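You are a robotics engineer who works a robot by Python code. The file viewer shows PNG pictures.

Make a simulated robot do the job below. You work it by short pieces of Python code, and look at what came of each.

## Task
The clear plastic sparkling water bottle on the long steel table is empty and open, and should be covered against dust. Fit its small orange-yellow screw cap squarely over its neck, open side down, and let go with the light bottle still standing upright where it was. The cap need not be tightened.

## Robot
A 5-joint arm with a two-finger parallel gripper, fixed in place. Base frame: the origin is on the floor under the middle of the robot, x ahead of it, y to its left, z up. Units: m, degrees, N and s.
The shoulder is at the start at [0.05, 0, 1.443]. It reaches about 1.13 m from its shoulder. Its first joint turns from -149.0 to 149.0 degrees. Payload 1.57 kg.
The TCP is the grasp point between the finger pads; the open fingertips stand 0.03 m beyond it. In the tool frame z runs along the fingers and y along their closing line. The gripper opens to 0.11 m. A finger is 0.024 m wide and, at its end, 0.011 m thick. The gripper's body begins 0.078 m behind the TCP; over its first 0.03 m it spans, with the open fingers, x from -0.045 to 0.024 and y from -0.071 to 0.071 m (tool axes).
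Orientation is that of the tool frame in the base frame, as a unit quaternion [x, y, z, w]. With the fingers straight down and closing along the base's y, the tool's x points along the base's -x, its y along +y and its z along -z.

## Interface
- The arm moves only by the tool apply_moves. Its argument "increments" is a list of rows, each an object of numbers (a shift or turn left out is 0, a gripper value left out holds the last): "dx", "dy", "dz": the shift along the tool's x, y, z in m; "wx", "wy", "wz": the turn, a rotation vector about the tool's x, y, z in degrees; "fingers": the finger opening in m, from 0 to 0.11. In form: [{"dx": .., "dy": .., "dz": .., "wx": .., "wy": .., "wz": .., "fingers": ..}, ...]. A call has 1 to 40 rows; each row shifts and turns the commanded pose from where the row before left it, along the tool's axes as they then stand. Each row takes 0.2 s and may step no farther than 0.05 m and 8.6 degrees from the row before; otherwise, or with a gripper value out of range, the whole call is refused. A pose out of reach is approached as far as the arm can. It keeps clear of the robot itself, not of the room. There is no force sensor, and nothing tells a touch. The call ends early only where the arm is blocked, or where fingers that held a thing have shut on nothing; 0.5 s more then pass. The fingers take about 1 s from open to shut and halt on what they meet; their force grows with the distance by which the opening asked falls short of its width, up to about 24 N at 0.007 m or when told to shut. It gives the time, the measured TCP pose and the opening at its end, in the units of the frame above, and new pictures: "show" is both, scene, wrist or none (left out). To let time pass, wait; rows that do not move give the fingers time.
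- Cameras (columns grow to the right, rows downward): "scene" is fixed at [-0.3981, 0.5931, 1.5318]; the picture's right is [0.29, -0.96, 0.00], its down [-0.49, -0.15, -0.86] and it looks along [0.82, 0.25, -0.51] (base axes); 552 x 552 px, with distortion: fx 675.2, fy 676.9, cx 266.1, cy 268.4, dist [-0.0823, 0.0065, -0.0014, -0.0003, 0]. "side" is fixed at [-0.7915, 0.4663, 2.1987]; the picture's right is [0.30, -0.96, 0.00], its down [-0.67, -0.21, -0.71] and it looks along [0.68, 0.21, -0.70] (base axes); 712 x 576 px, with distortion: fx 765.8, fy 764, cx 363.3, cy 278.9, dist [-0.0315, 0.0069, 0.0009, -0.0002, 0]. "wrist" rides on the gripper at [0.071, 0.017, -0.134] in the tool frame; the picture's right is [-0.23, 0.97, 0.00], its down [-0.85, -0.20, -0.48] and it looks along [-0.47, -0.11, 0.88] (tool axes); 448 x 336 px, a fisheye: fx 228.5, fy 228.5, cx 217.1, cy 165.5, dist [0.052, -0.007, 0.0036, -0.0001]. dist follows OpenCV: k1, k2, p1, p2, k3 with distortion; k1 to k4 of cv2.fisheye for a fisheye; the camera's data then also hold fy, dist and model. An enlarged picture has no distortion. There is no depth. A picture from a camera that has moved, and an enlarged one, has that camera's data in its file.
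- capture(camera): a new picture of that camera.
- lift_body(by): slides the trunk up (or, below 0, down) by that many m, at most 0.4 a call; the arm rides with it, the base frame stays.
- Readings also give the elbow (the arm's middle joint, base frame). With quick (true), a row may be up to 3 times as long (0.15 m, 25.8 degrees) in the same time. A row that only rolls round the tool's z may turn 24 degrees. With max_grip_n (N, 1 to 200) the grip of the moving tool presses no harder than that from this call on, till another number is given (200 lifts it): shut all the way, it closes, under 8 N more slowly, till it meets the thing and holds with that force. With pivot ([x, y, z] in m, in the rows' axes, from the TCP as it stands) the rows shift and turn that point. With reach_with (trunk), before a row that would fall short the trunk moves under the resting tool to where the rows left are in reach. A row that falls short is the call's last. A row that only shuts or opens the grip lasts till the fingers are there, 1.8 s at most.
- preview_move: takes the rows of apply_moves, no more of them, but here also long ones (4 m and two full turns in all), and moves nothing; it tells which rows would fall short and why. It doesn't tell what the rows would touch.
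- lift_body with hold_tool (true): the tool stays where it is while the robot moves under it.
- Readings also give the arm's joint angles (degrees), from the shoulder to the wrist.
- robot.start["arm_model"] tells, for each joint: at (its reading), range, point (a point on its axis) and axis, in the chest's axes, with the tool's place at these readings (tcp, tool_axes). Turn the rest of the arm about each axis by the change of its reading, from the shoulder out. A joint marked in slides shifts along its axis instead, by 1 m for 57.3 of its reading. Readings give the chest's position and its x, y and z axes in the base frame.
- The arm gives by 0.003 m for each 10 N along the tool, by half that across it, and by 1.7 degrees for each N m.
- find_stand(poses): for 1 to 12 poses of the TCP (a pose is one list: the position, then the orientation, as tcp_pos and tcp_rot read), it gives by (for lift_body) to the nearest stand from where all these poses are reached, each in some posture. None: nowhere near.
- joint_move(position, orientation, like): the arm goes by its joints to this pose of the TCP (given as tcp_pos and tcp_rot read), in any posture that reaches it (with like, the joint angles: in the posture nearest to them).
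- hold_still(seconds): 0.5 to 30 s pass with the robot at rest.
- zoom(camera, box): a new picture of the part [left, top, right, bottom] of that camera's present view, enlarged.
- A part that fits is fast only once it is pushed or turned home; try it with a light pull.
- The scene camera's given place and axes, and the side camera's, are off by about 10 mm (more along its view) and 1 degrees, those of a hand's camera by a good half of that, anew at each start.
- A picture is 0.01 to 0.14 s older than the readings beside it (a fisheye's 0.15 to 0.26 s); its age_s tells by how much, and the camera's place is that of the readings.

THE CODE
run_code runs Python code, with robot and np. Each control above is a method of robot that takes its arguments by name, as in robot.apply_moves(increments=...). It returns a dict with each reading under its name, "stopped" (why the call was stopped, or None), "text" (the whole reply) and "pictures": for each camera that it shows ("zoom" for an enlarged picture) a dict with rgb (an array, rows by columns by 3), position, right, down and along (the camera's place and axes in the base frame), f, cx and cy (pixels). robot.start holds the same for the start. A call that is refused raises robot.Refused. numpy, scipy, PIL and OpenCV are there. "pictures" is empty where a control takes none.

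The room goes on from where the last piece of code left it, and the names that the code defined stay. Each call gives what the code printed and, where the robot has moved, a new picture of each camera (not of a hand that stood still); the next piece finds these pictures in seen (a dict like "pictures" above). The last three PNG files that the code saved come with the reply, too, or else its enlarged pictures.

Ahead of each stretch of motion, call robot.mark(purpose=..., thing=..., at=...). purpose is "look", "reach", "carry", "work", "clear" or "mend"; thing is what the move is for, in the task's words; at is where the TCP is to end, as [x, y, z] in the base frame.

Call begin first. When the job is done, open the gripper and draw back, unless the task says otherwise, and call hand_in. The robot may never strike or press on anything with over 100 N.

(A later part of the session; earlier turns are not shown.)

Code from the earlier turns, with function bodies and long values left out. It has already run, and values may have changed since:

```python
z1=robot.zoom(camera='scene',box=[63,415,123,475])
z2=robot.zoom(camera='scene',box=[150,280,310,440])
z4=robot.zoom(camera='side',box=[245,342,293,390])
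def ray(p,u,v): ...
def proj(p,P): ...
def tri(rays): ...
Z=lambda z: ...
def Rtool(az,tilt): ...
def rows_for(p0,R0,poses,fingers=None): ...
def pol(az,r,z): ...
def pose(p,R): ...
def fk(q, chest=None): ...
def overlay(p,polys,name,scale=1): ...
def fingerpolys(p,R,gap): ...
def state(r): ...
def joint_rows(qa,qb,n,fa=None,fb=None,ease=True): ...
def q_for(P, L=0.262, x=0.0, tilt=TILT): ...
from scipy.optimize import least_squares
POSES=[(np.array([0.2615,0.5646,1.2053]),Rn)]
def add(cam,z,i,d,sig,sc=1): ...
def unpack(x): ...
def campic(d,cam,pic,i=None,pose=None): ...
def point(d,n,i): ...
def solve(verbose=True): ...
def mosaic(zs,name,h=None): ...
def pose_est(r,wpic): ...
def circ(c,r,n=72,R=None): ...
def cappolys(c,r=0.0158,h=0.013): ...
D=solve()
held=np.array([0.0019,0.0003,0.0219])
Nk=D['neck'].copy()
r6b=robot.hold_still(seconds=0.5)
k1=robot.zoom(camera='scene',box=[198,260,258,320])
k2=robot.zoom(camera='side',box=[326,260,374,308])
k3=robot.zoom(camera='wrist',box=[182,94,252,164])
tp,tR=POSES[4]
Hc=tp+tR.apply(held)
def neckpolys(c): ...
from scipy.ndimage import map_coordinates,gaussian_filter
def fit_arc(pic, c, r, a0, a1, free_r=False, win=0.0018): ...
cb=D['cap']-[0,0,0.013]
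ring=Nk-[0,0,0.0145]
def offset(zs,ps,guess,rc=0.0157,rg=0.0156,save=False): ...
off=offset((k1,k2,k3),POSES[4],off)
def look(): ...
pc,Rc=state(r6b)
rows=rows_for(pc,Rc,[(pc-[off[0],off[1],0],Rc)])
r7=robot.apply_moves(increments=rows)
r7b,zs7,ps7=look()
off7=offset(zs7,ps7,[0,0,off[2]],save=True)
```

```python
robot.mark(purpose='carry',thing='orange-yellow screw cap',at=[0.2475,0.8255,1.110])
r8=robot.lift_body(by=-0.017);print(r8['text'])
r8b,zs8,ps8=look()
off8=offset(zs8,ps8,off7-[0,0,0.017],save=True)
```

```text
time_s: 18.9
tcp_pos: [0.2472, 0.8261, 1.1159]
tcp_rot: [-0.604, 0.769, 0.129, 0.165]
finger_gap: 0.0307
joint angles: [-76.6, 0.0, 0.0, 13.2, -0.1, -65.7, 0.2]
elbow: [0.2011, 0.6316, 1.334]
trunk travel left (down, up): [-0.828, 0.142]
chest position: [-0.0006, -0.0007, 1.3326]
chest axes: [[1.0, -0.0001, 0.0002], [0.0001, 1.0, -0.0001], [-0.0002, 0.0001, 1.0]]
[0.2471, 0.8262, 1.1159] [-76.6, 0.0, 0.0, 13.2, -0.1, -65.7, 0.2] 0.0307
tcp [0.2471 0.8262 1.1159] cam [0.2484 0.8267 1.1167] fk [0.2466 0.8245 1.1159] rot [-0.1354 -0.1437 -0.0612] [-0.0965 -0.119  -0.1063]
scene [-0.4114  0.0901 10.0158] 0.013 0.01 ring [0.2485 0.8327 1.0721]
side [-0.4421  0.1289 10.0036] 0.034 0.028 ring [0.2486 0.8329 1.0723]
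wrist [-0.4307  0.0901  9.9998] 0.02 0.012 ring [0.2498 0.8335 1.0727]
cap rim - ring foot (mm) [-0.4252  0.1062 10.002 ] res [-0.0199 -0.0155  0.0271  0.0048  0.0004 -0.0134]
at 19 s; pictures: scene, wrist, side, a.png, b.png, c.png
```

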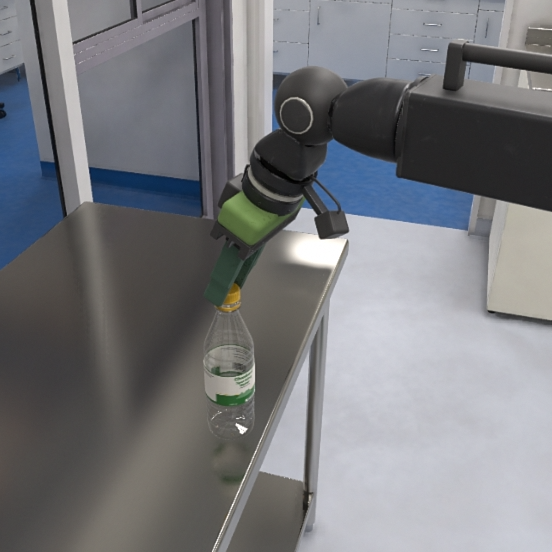

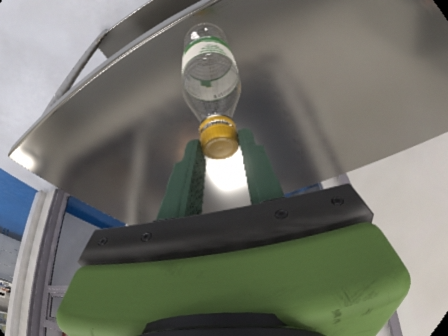

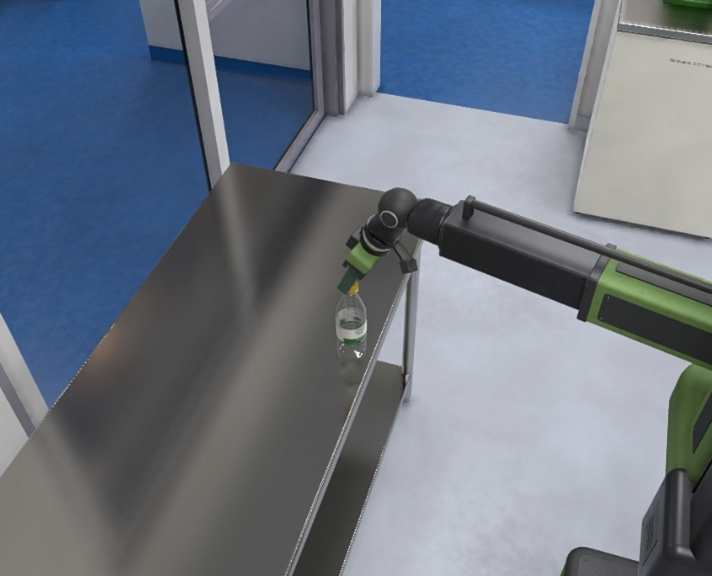

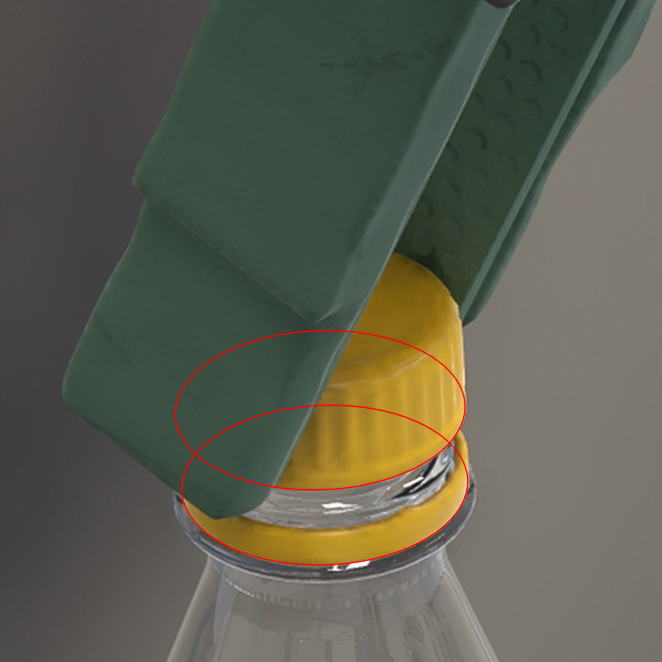

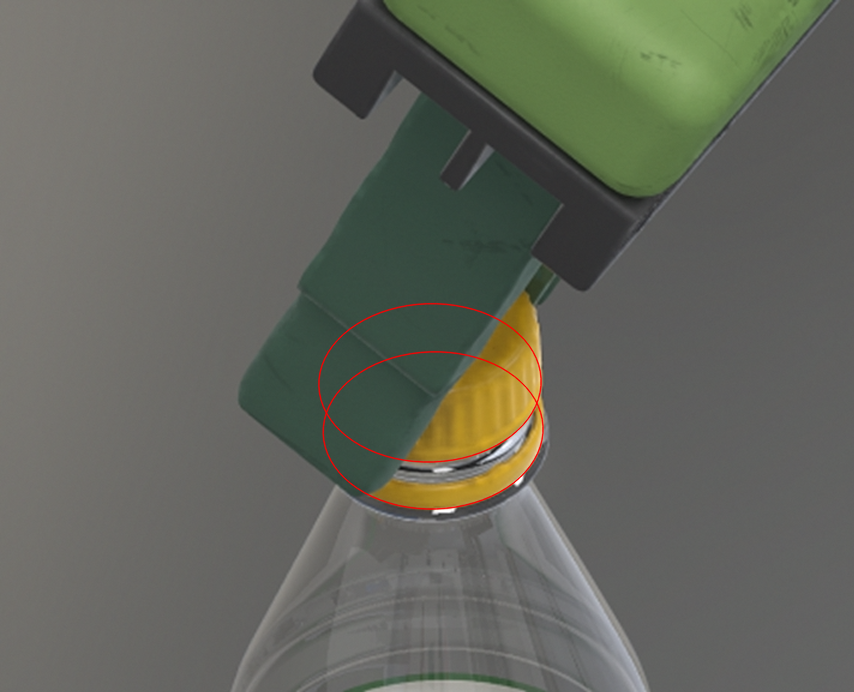

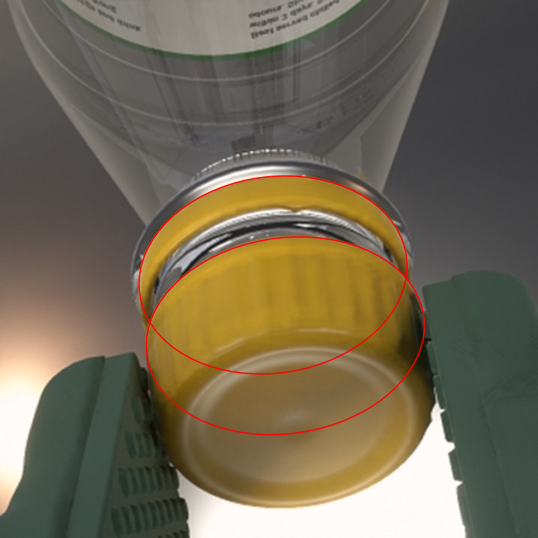

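```python
r9=robot.lift_body(by=-0.005);print(r9['text'])
r9b,zs9,ps9=look()
off9=offset(zs9,ps9,off8-[0,0,0.0045],save=False)
for z,n in zip(zs9,'abc'): overlay(Z(z),[],n+'.png',1.3)
def inhand(z):
    ps=POSES[4];pic=campic(D,'wrist',Z(z),pose=ps);h=ps[0]+ps[1].apply(held)-[0,0,.013]
    return (fit_arc(pic,h,0.0157,-75,65,win=0.0012)[0]-h)*1e3
print([inhand(z[2]) for z in(zs7,zs8,zs9)])
```

```text
time_s: 20.3
tcp_pos: [0.2458, 0.8249, 1.1134]
tcp_rot: [-0.605, 0.767, 0.131, 0.168]
finger_gap: 0.031
joint angles: [-76.6, 0.0, 0.0, 13.2, -0.1, -65.4, 0.1]
elbow: [0.201, 0.6364, 1.3299]
trunk travel left (down, up): [-0.823, 0.147]
chest position: [-0.0012, -0.001, 1.3289]
chest axes: [[1.0, -0.0001, 0.0004], [0.0001, 1.0, 0.0006], [-0.0004, -0.0006, 1.0]]
[0.2478, 0.8256, 1.1132] [-76.6, 0.0, 0.0, 13.2, -0.1, -65.4, 0.1] 0.031
tcp [0.2478 0.8256 1.1132] cam [0.2481 0.8249 1.1109] fk [0.2471 0.8256 1.1119] rot [-0.1075  0.0086  0.0319] [-0.0802  0.0066  0.0273]
scene [-0.0156 -0.0432  8.9386] 0.027 0.037 ring [0.2485 0.8322 1.0717]
side [-0.0251 -0.0241  8.9201] 0.027 0.022 ring [0.2485 0.8323 1.072 ]
wrist [-0.0527 -0.0394  9.0023] 0.021 0.024 ring [0.2501 0.8335 1.0705]
cap rim - ring foot (mm) [-0.0589 -0.043   8.9763] res [-0.0156  0.0093  0.0066  0.0123  0.0046  0.0226]
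[array([0.2472, 0.0348, 0.1219]), array([0.2359, 0.0353, 0.1183]), array([0.6049, 0.987 , 1.1754])]
at 21 s; pictures: scene, wrist, side, a.png, b.png, c.png
```

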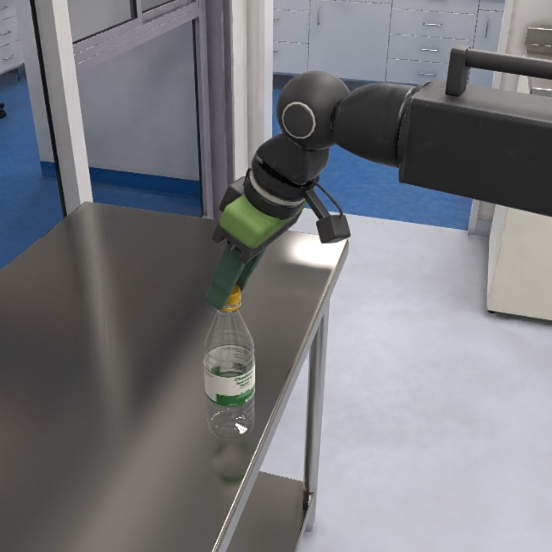

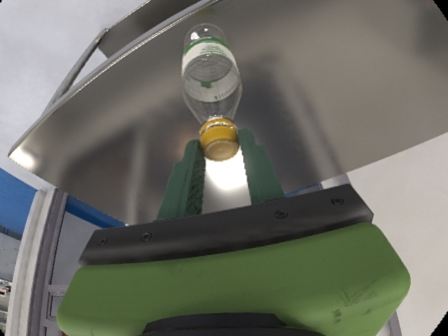

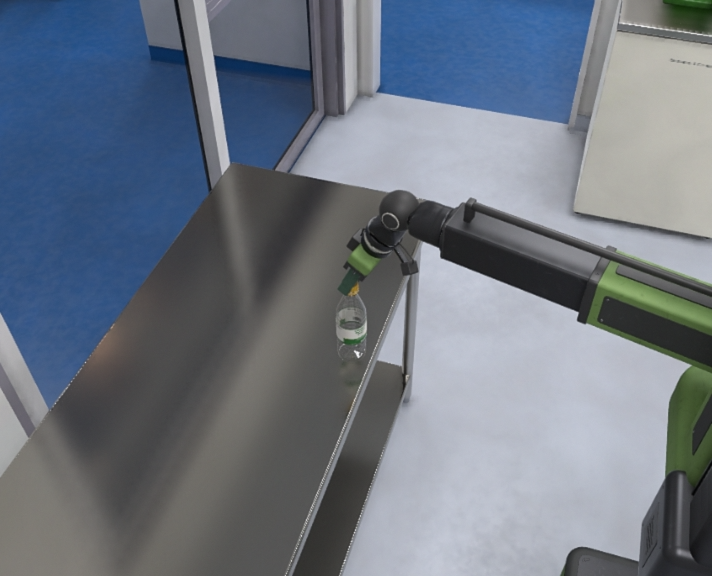

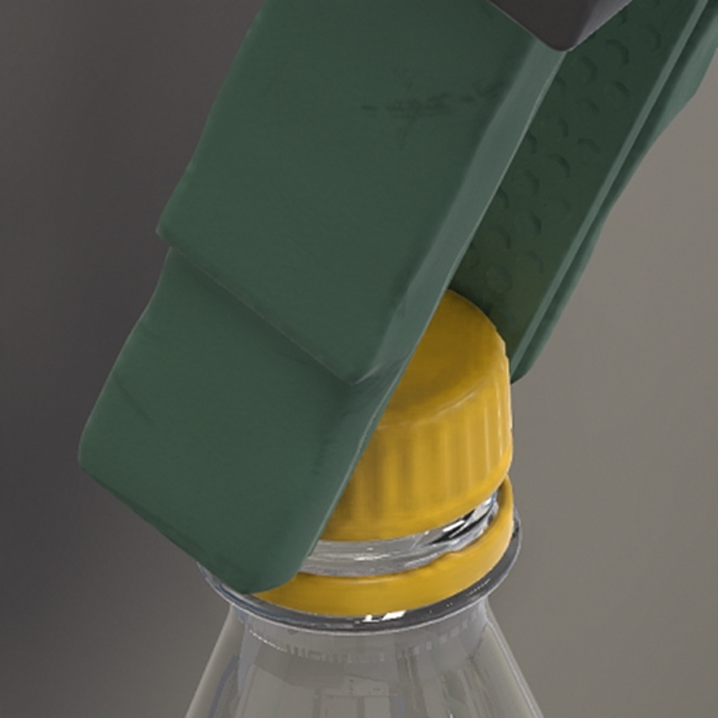

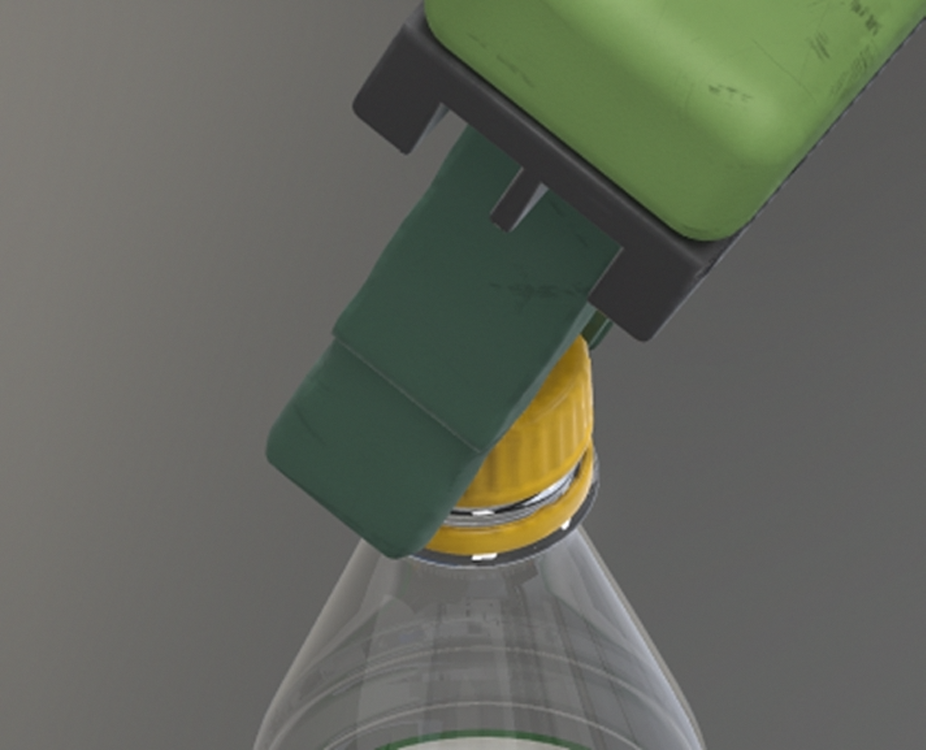

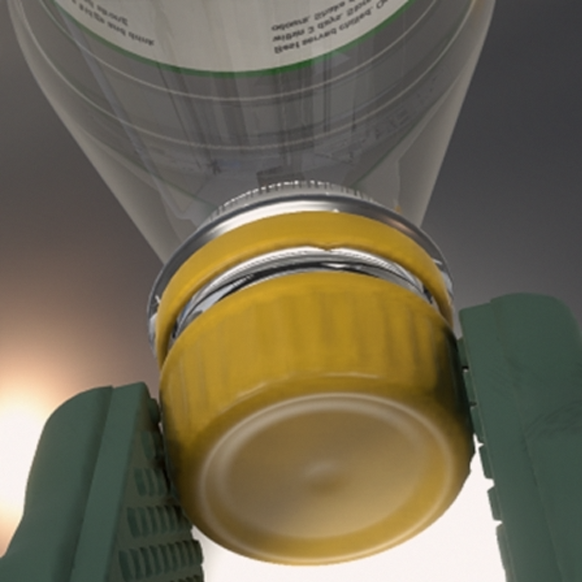

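```python
robot.mark(purpose='clear',thing='orange-yellow screw cap',at=[0.2475,0.8255,1.211])
r10=robot.apply_moves(increments=[{'fingers':0.07}]);print(r10['text'])
m1=robot.zoom(camera='scene',box=[198,260,258,320])
m3=robot.zoom(camera='wrist',box=[150,70,290,210])
```

```text
time_s: 21.6
tcp_pos: [0.2465, 0.8251, 1.1113]
tcp_rot: [-0.605, 0.769, 0.129, 0.162]
finger_gap: 0.0699
joint angles: [-76.5, 0.0, 0.0, 13.3, 0.1, -66.1, 0.1]
elbow: [0.1998, 0.6344, 1.3294]
joints allow a turn about the tool's z of: [170.0, -170.0]
trunk travel left (down, up): [-0.823, 0.147]
chest position: [-0.0005, 0.0004, 1.3274]
chest axes: [[1.0, -0.0001, 0.0002], [0.0001, 1.0, -0.0001], [-0.0002, 0.0001, 1.0]]
at 22 s; pictures: scene, wrist, side, 168_zoom.png, 169_zoom.png
```

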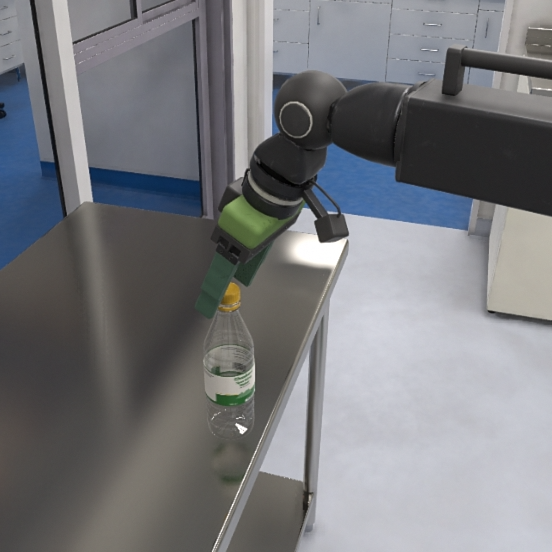

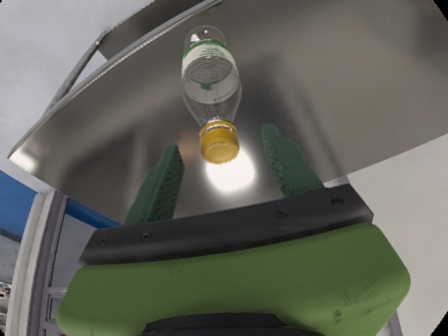

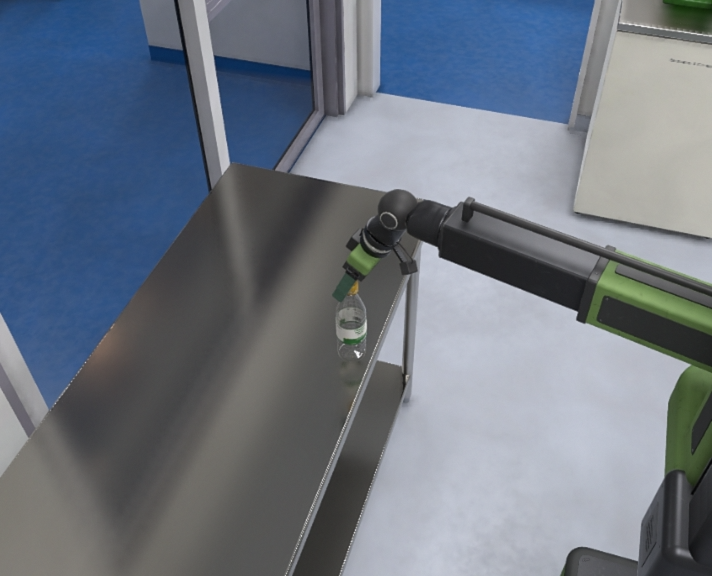

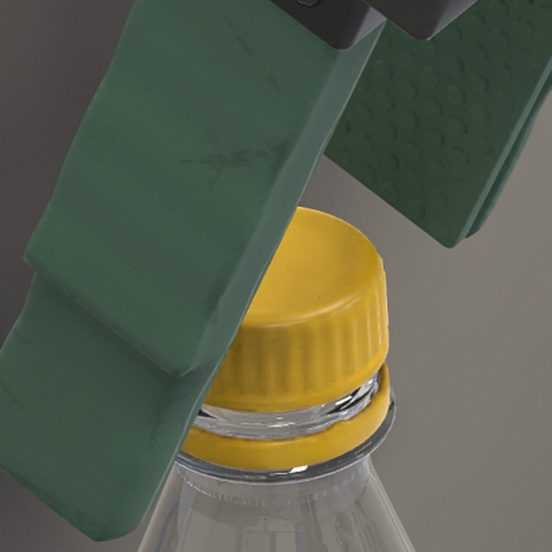

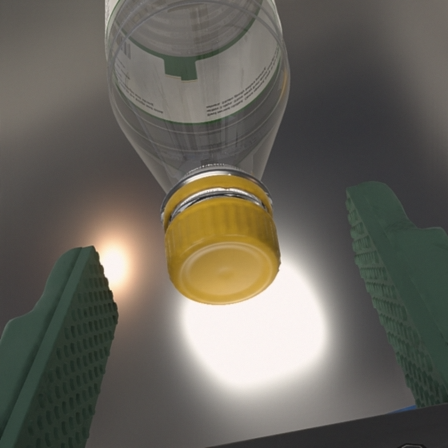

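```python
robot.mark(purpose='clear',thing='orange-yellow screw cap',at=[0.2465,0.825,1.231])
r11=robot.lift_body(by=0.12);print(r11['text'])
n1=robot.zoom(camera='scene',box=[198,270,258,330])
n2=robot.zoom(camera='side',box=[326,266,374,314])
n3=robot.zoom(camera='scene',box=[150,280,310,440])
for cam,z,nm in(('scene',n1,'a.png'),('side',n2,'b.png')):
    pic=campic(D,cam,Z(z))
    c1=fit_arc(pic,ring+[0,0,.009],0.0157,-70,70,win=0.001)[0];c2=fit_arc(pic,ring,0.0156,-80,80)[0]
    print(cam,'ring',c2,'cap-ring mm',(c1-c2)*1e3)
    overlay(pic,cappolys(c1+[0,0,.013]),nm,1.4)
mosaic([z2,n3],'c.png')
```

```text
time_s: 23.5
tcp_pos: [0.2471, 0.8251, 1.231]
tcp_rot: [-0.605, 0.769, 0.129, 0.163]
finger_gap: 0.0699
joint angles: [-76.5, 0.0, 0.0, 13.3, 0.1, -66.0, 0.1]
elbow: [0.2052, 0.6318, 1.4466]
trunk travel left (down, up): [-0.943, 0.027]
chest position: [-0.0003, -0.0009, 1.4492]
chest axes: [[1.0, -0.0001, 0.0002], [0.0001, 1.0, 0.0], [-0.0002, 0.0, 1.0]]
scene ring [0.2486 0.8328 1.0722] cap-ring mm [ 0.015  -0.0362  8.9971]
side ring [0.2486 0.833  1.0724] cap-ring mm [ 0.0196 -0.0491  9.0017]
at 23 s; pictures: scene, wrist, side, a.png, b.png, c.png
```

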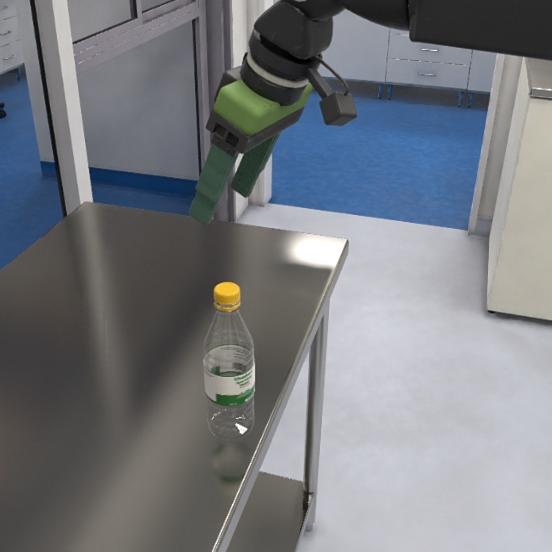

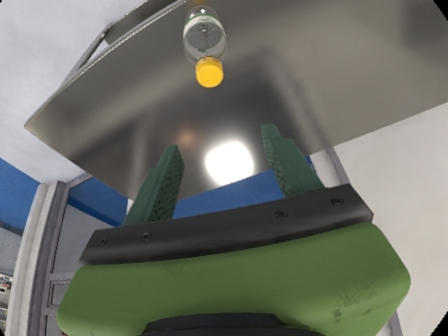

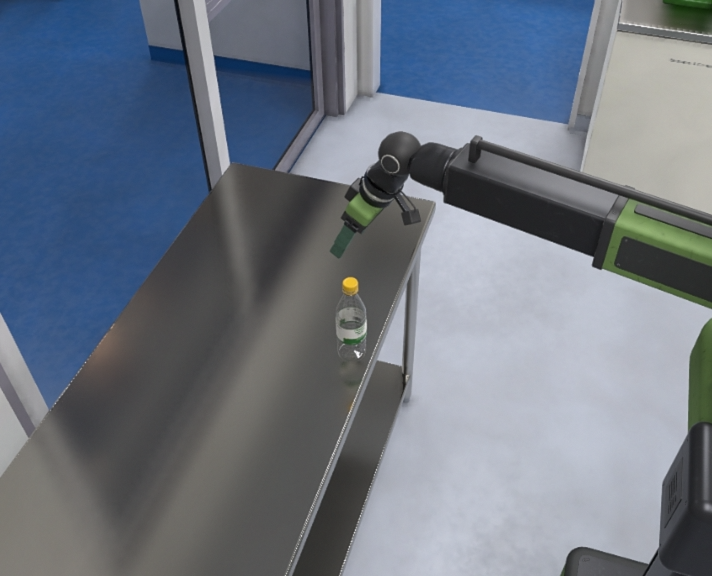

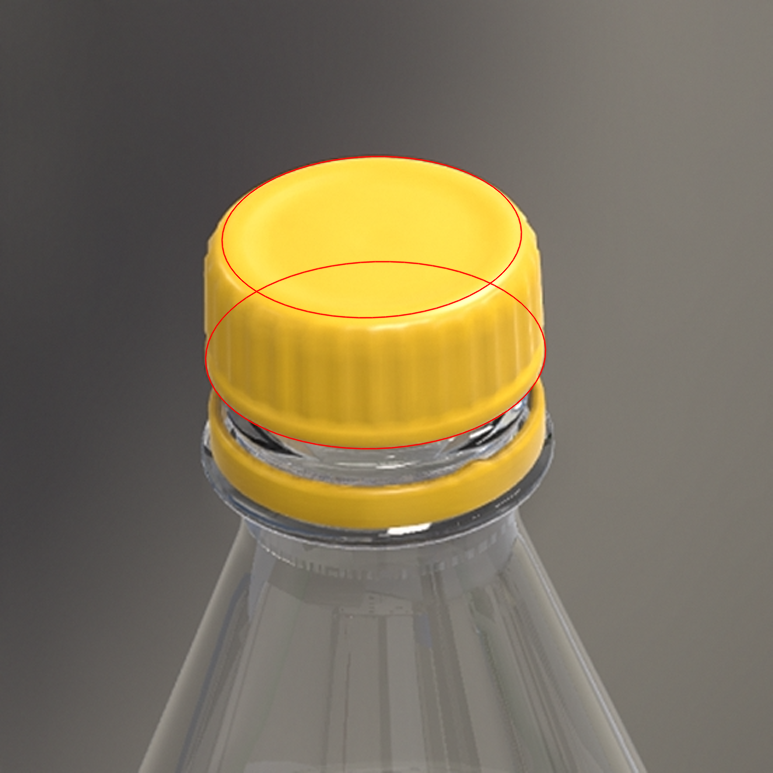

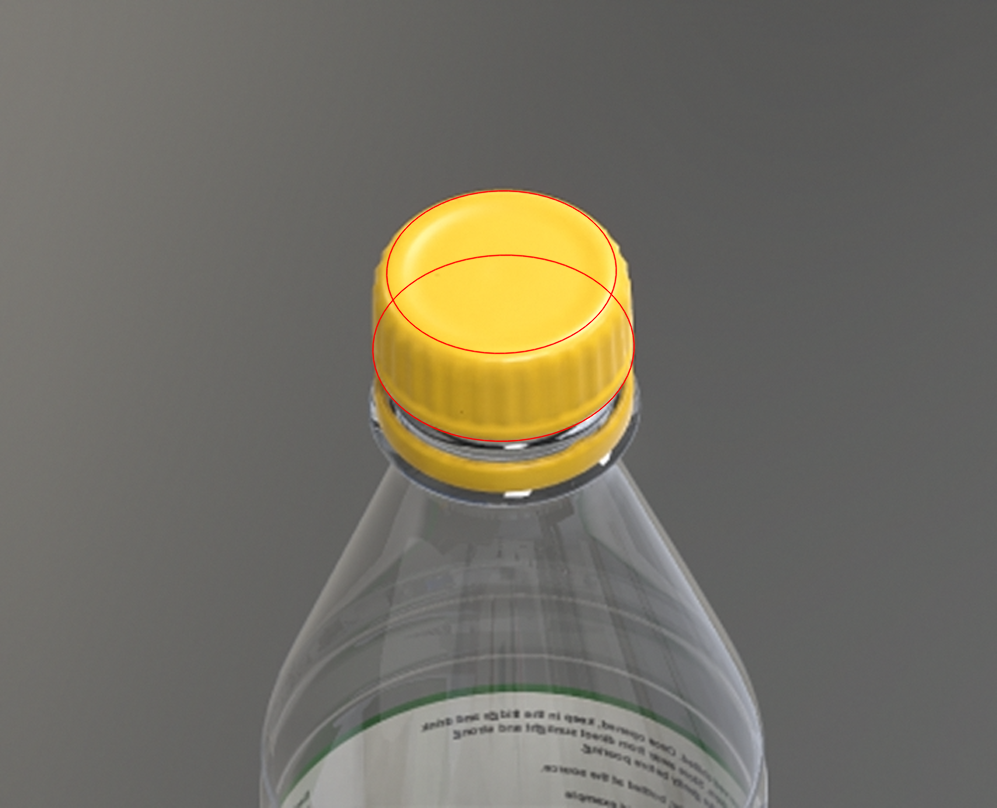

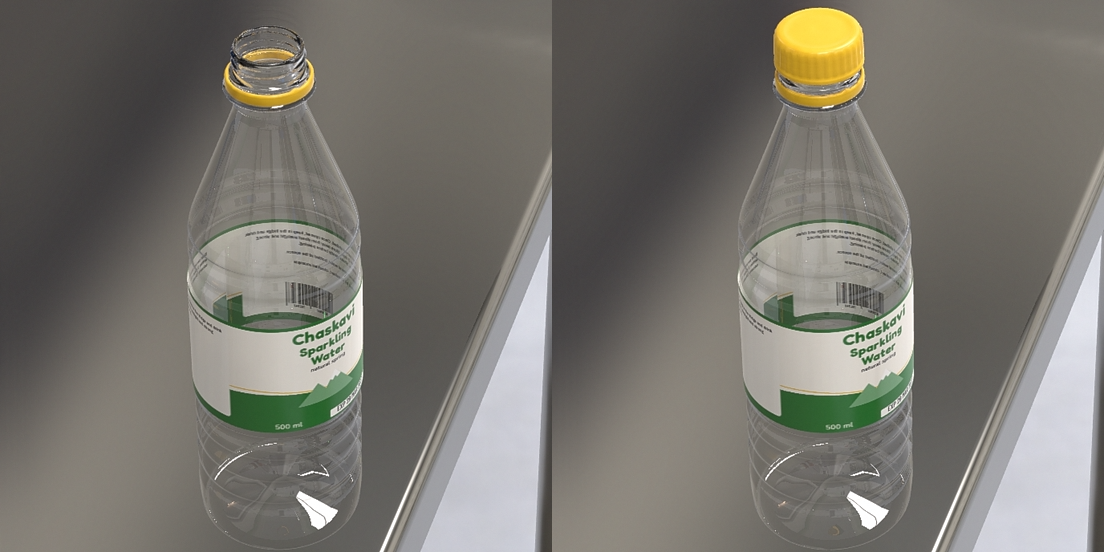

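Request:
hand_in()

```text
Handed in.
```

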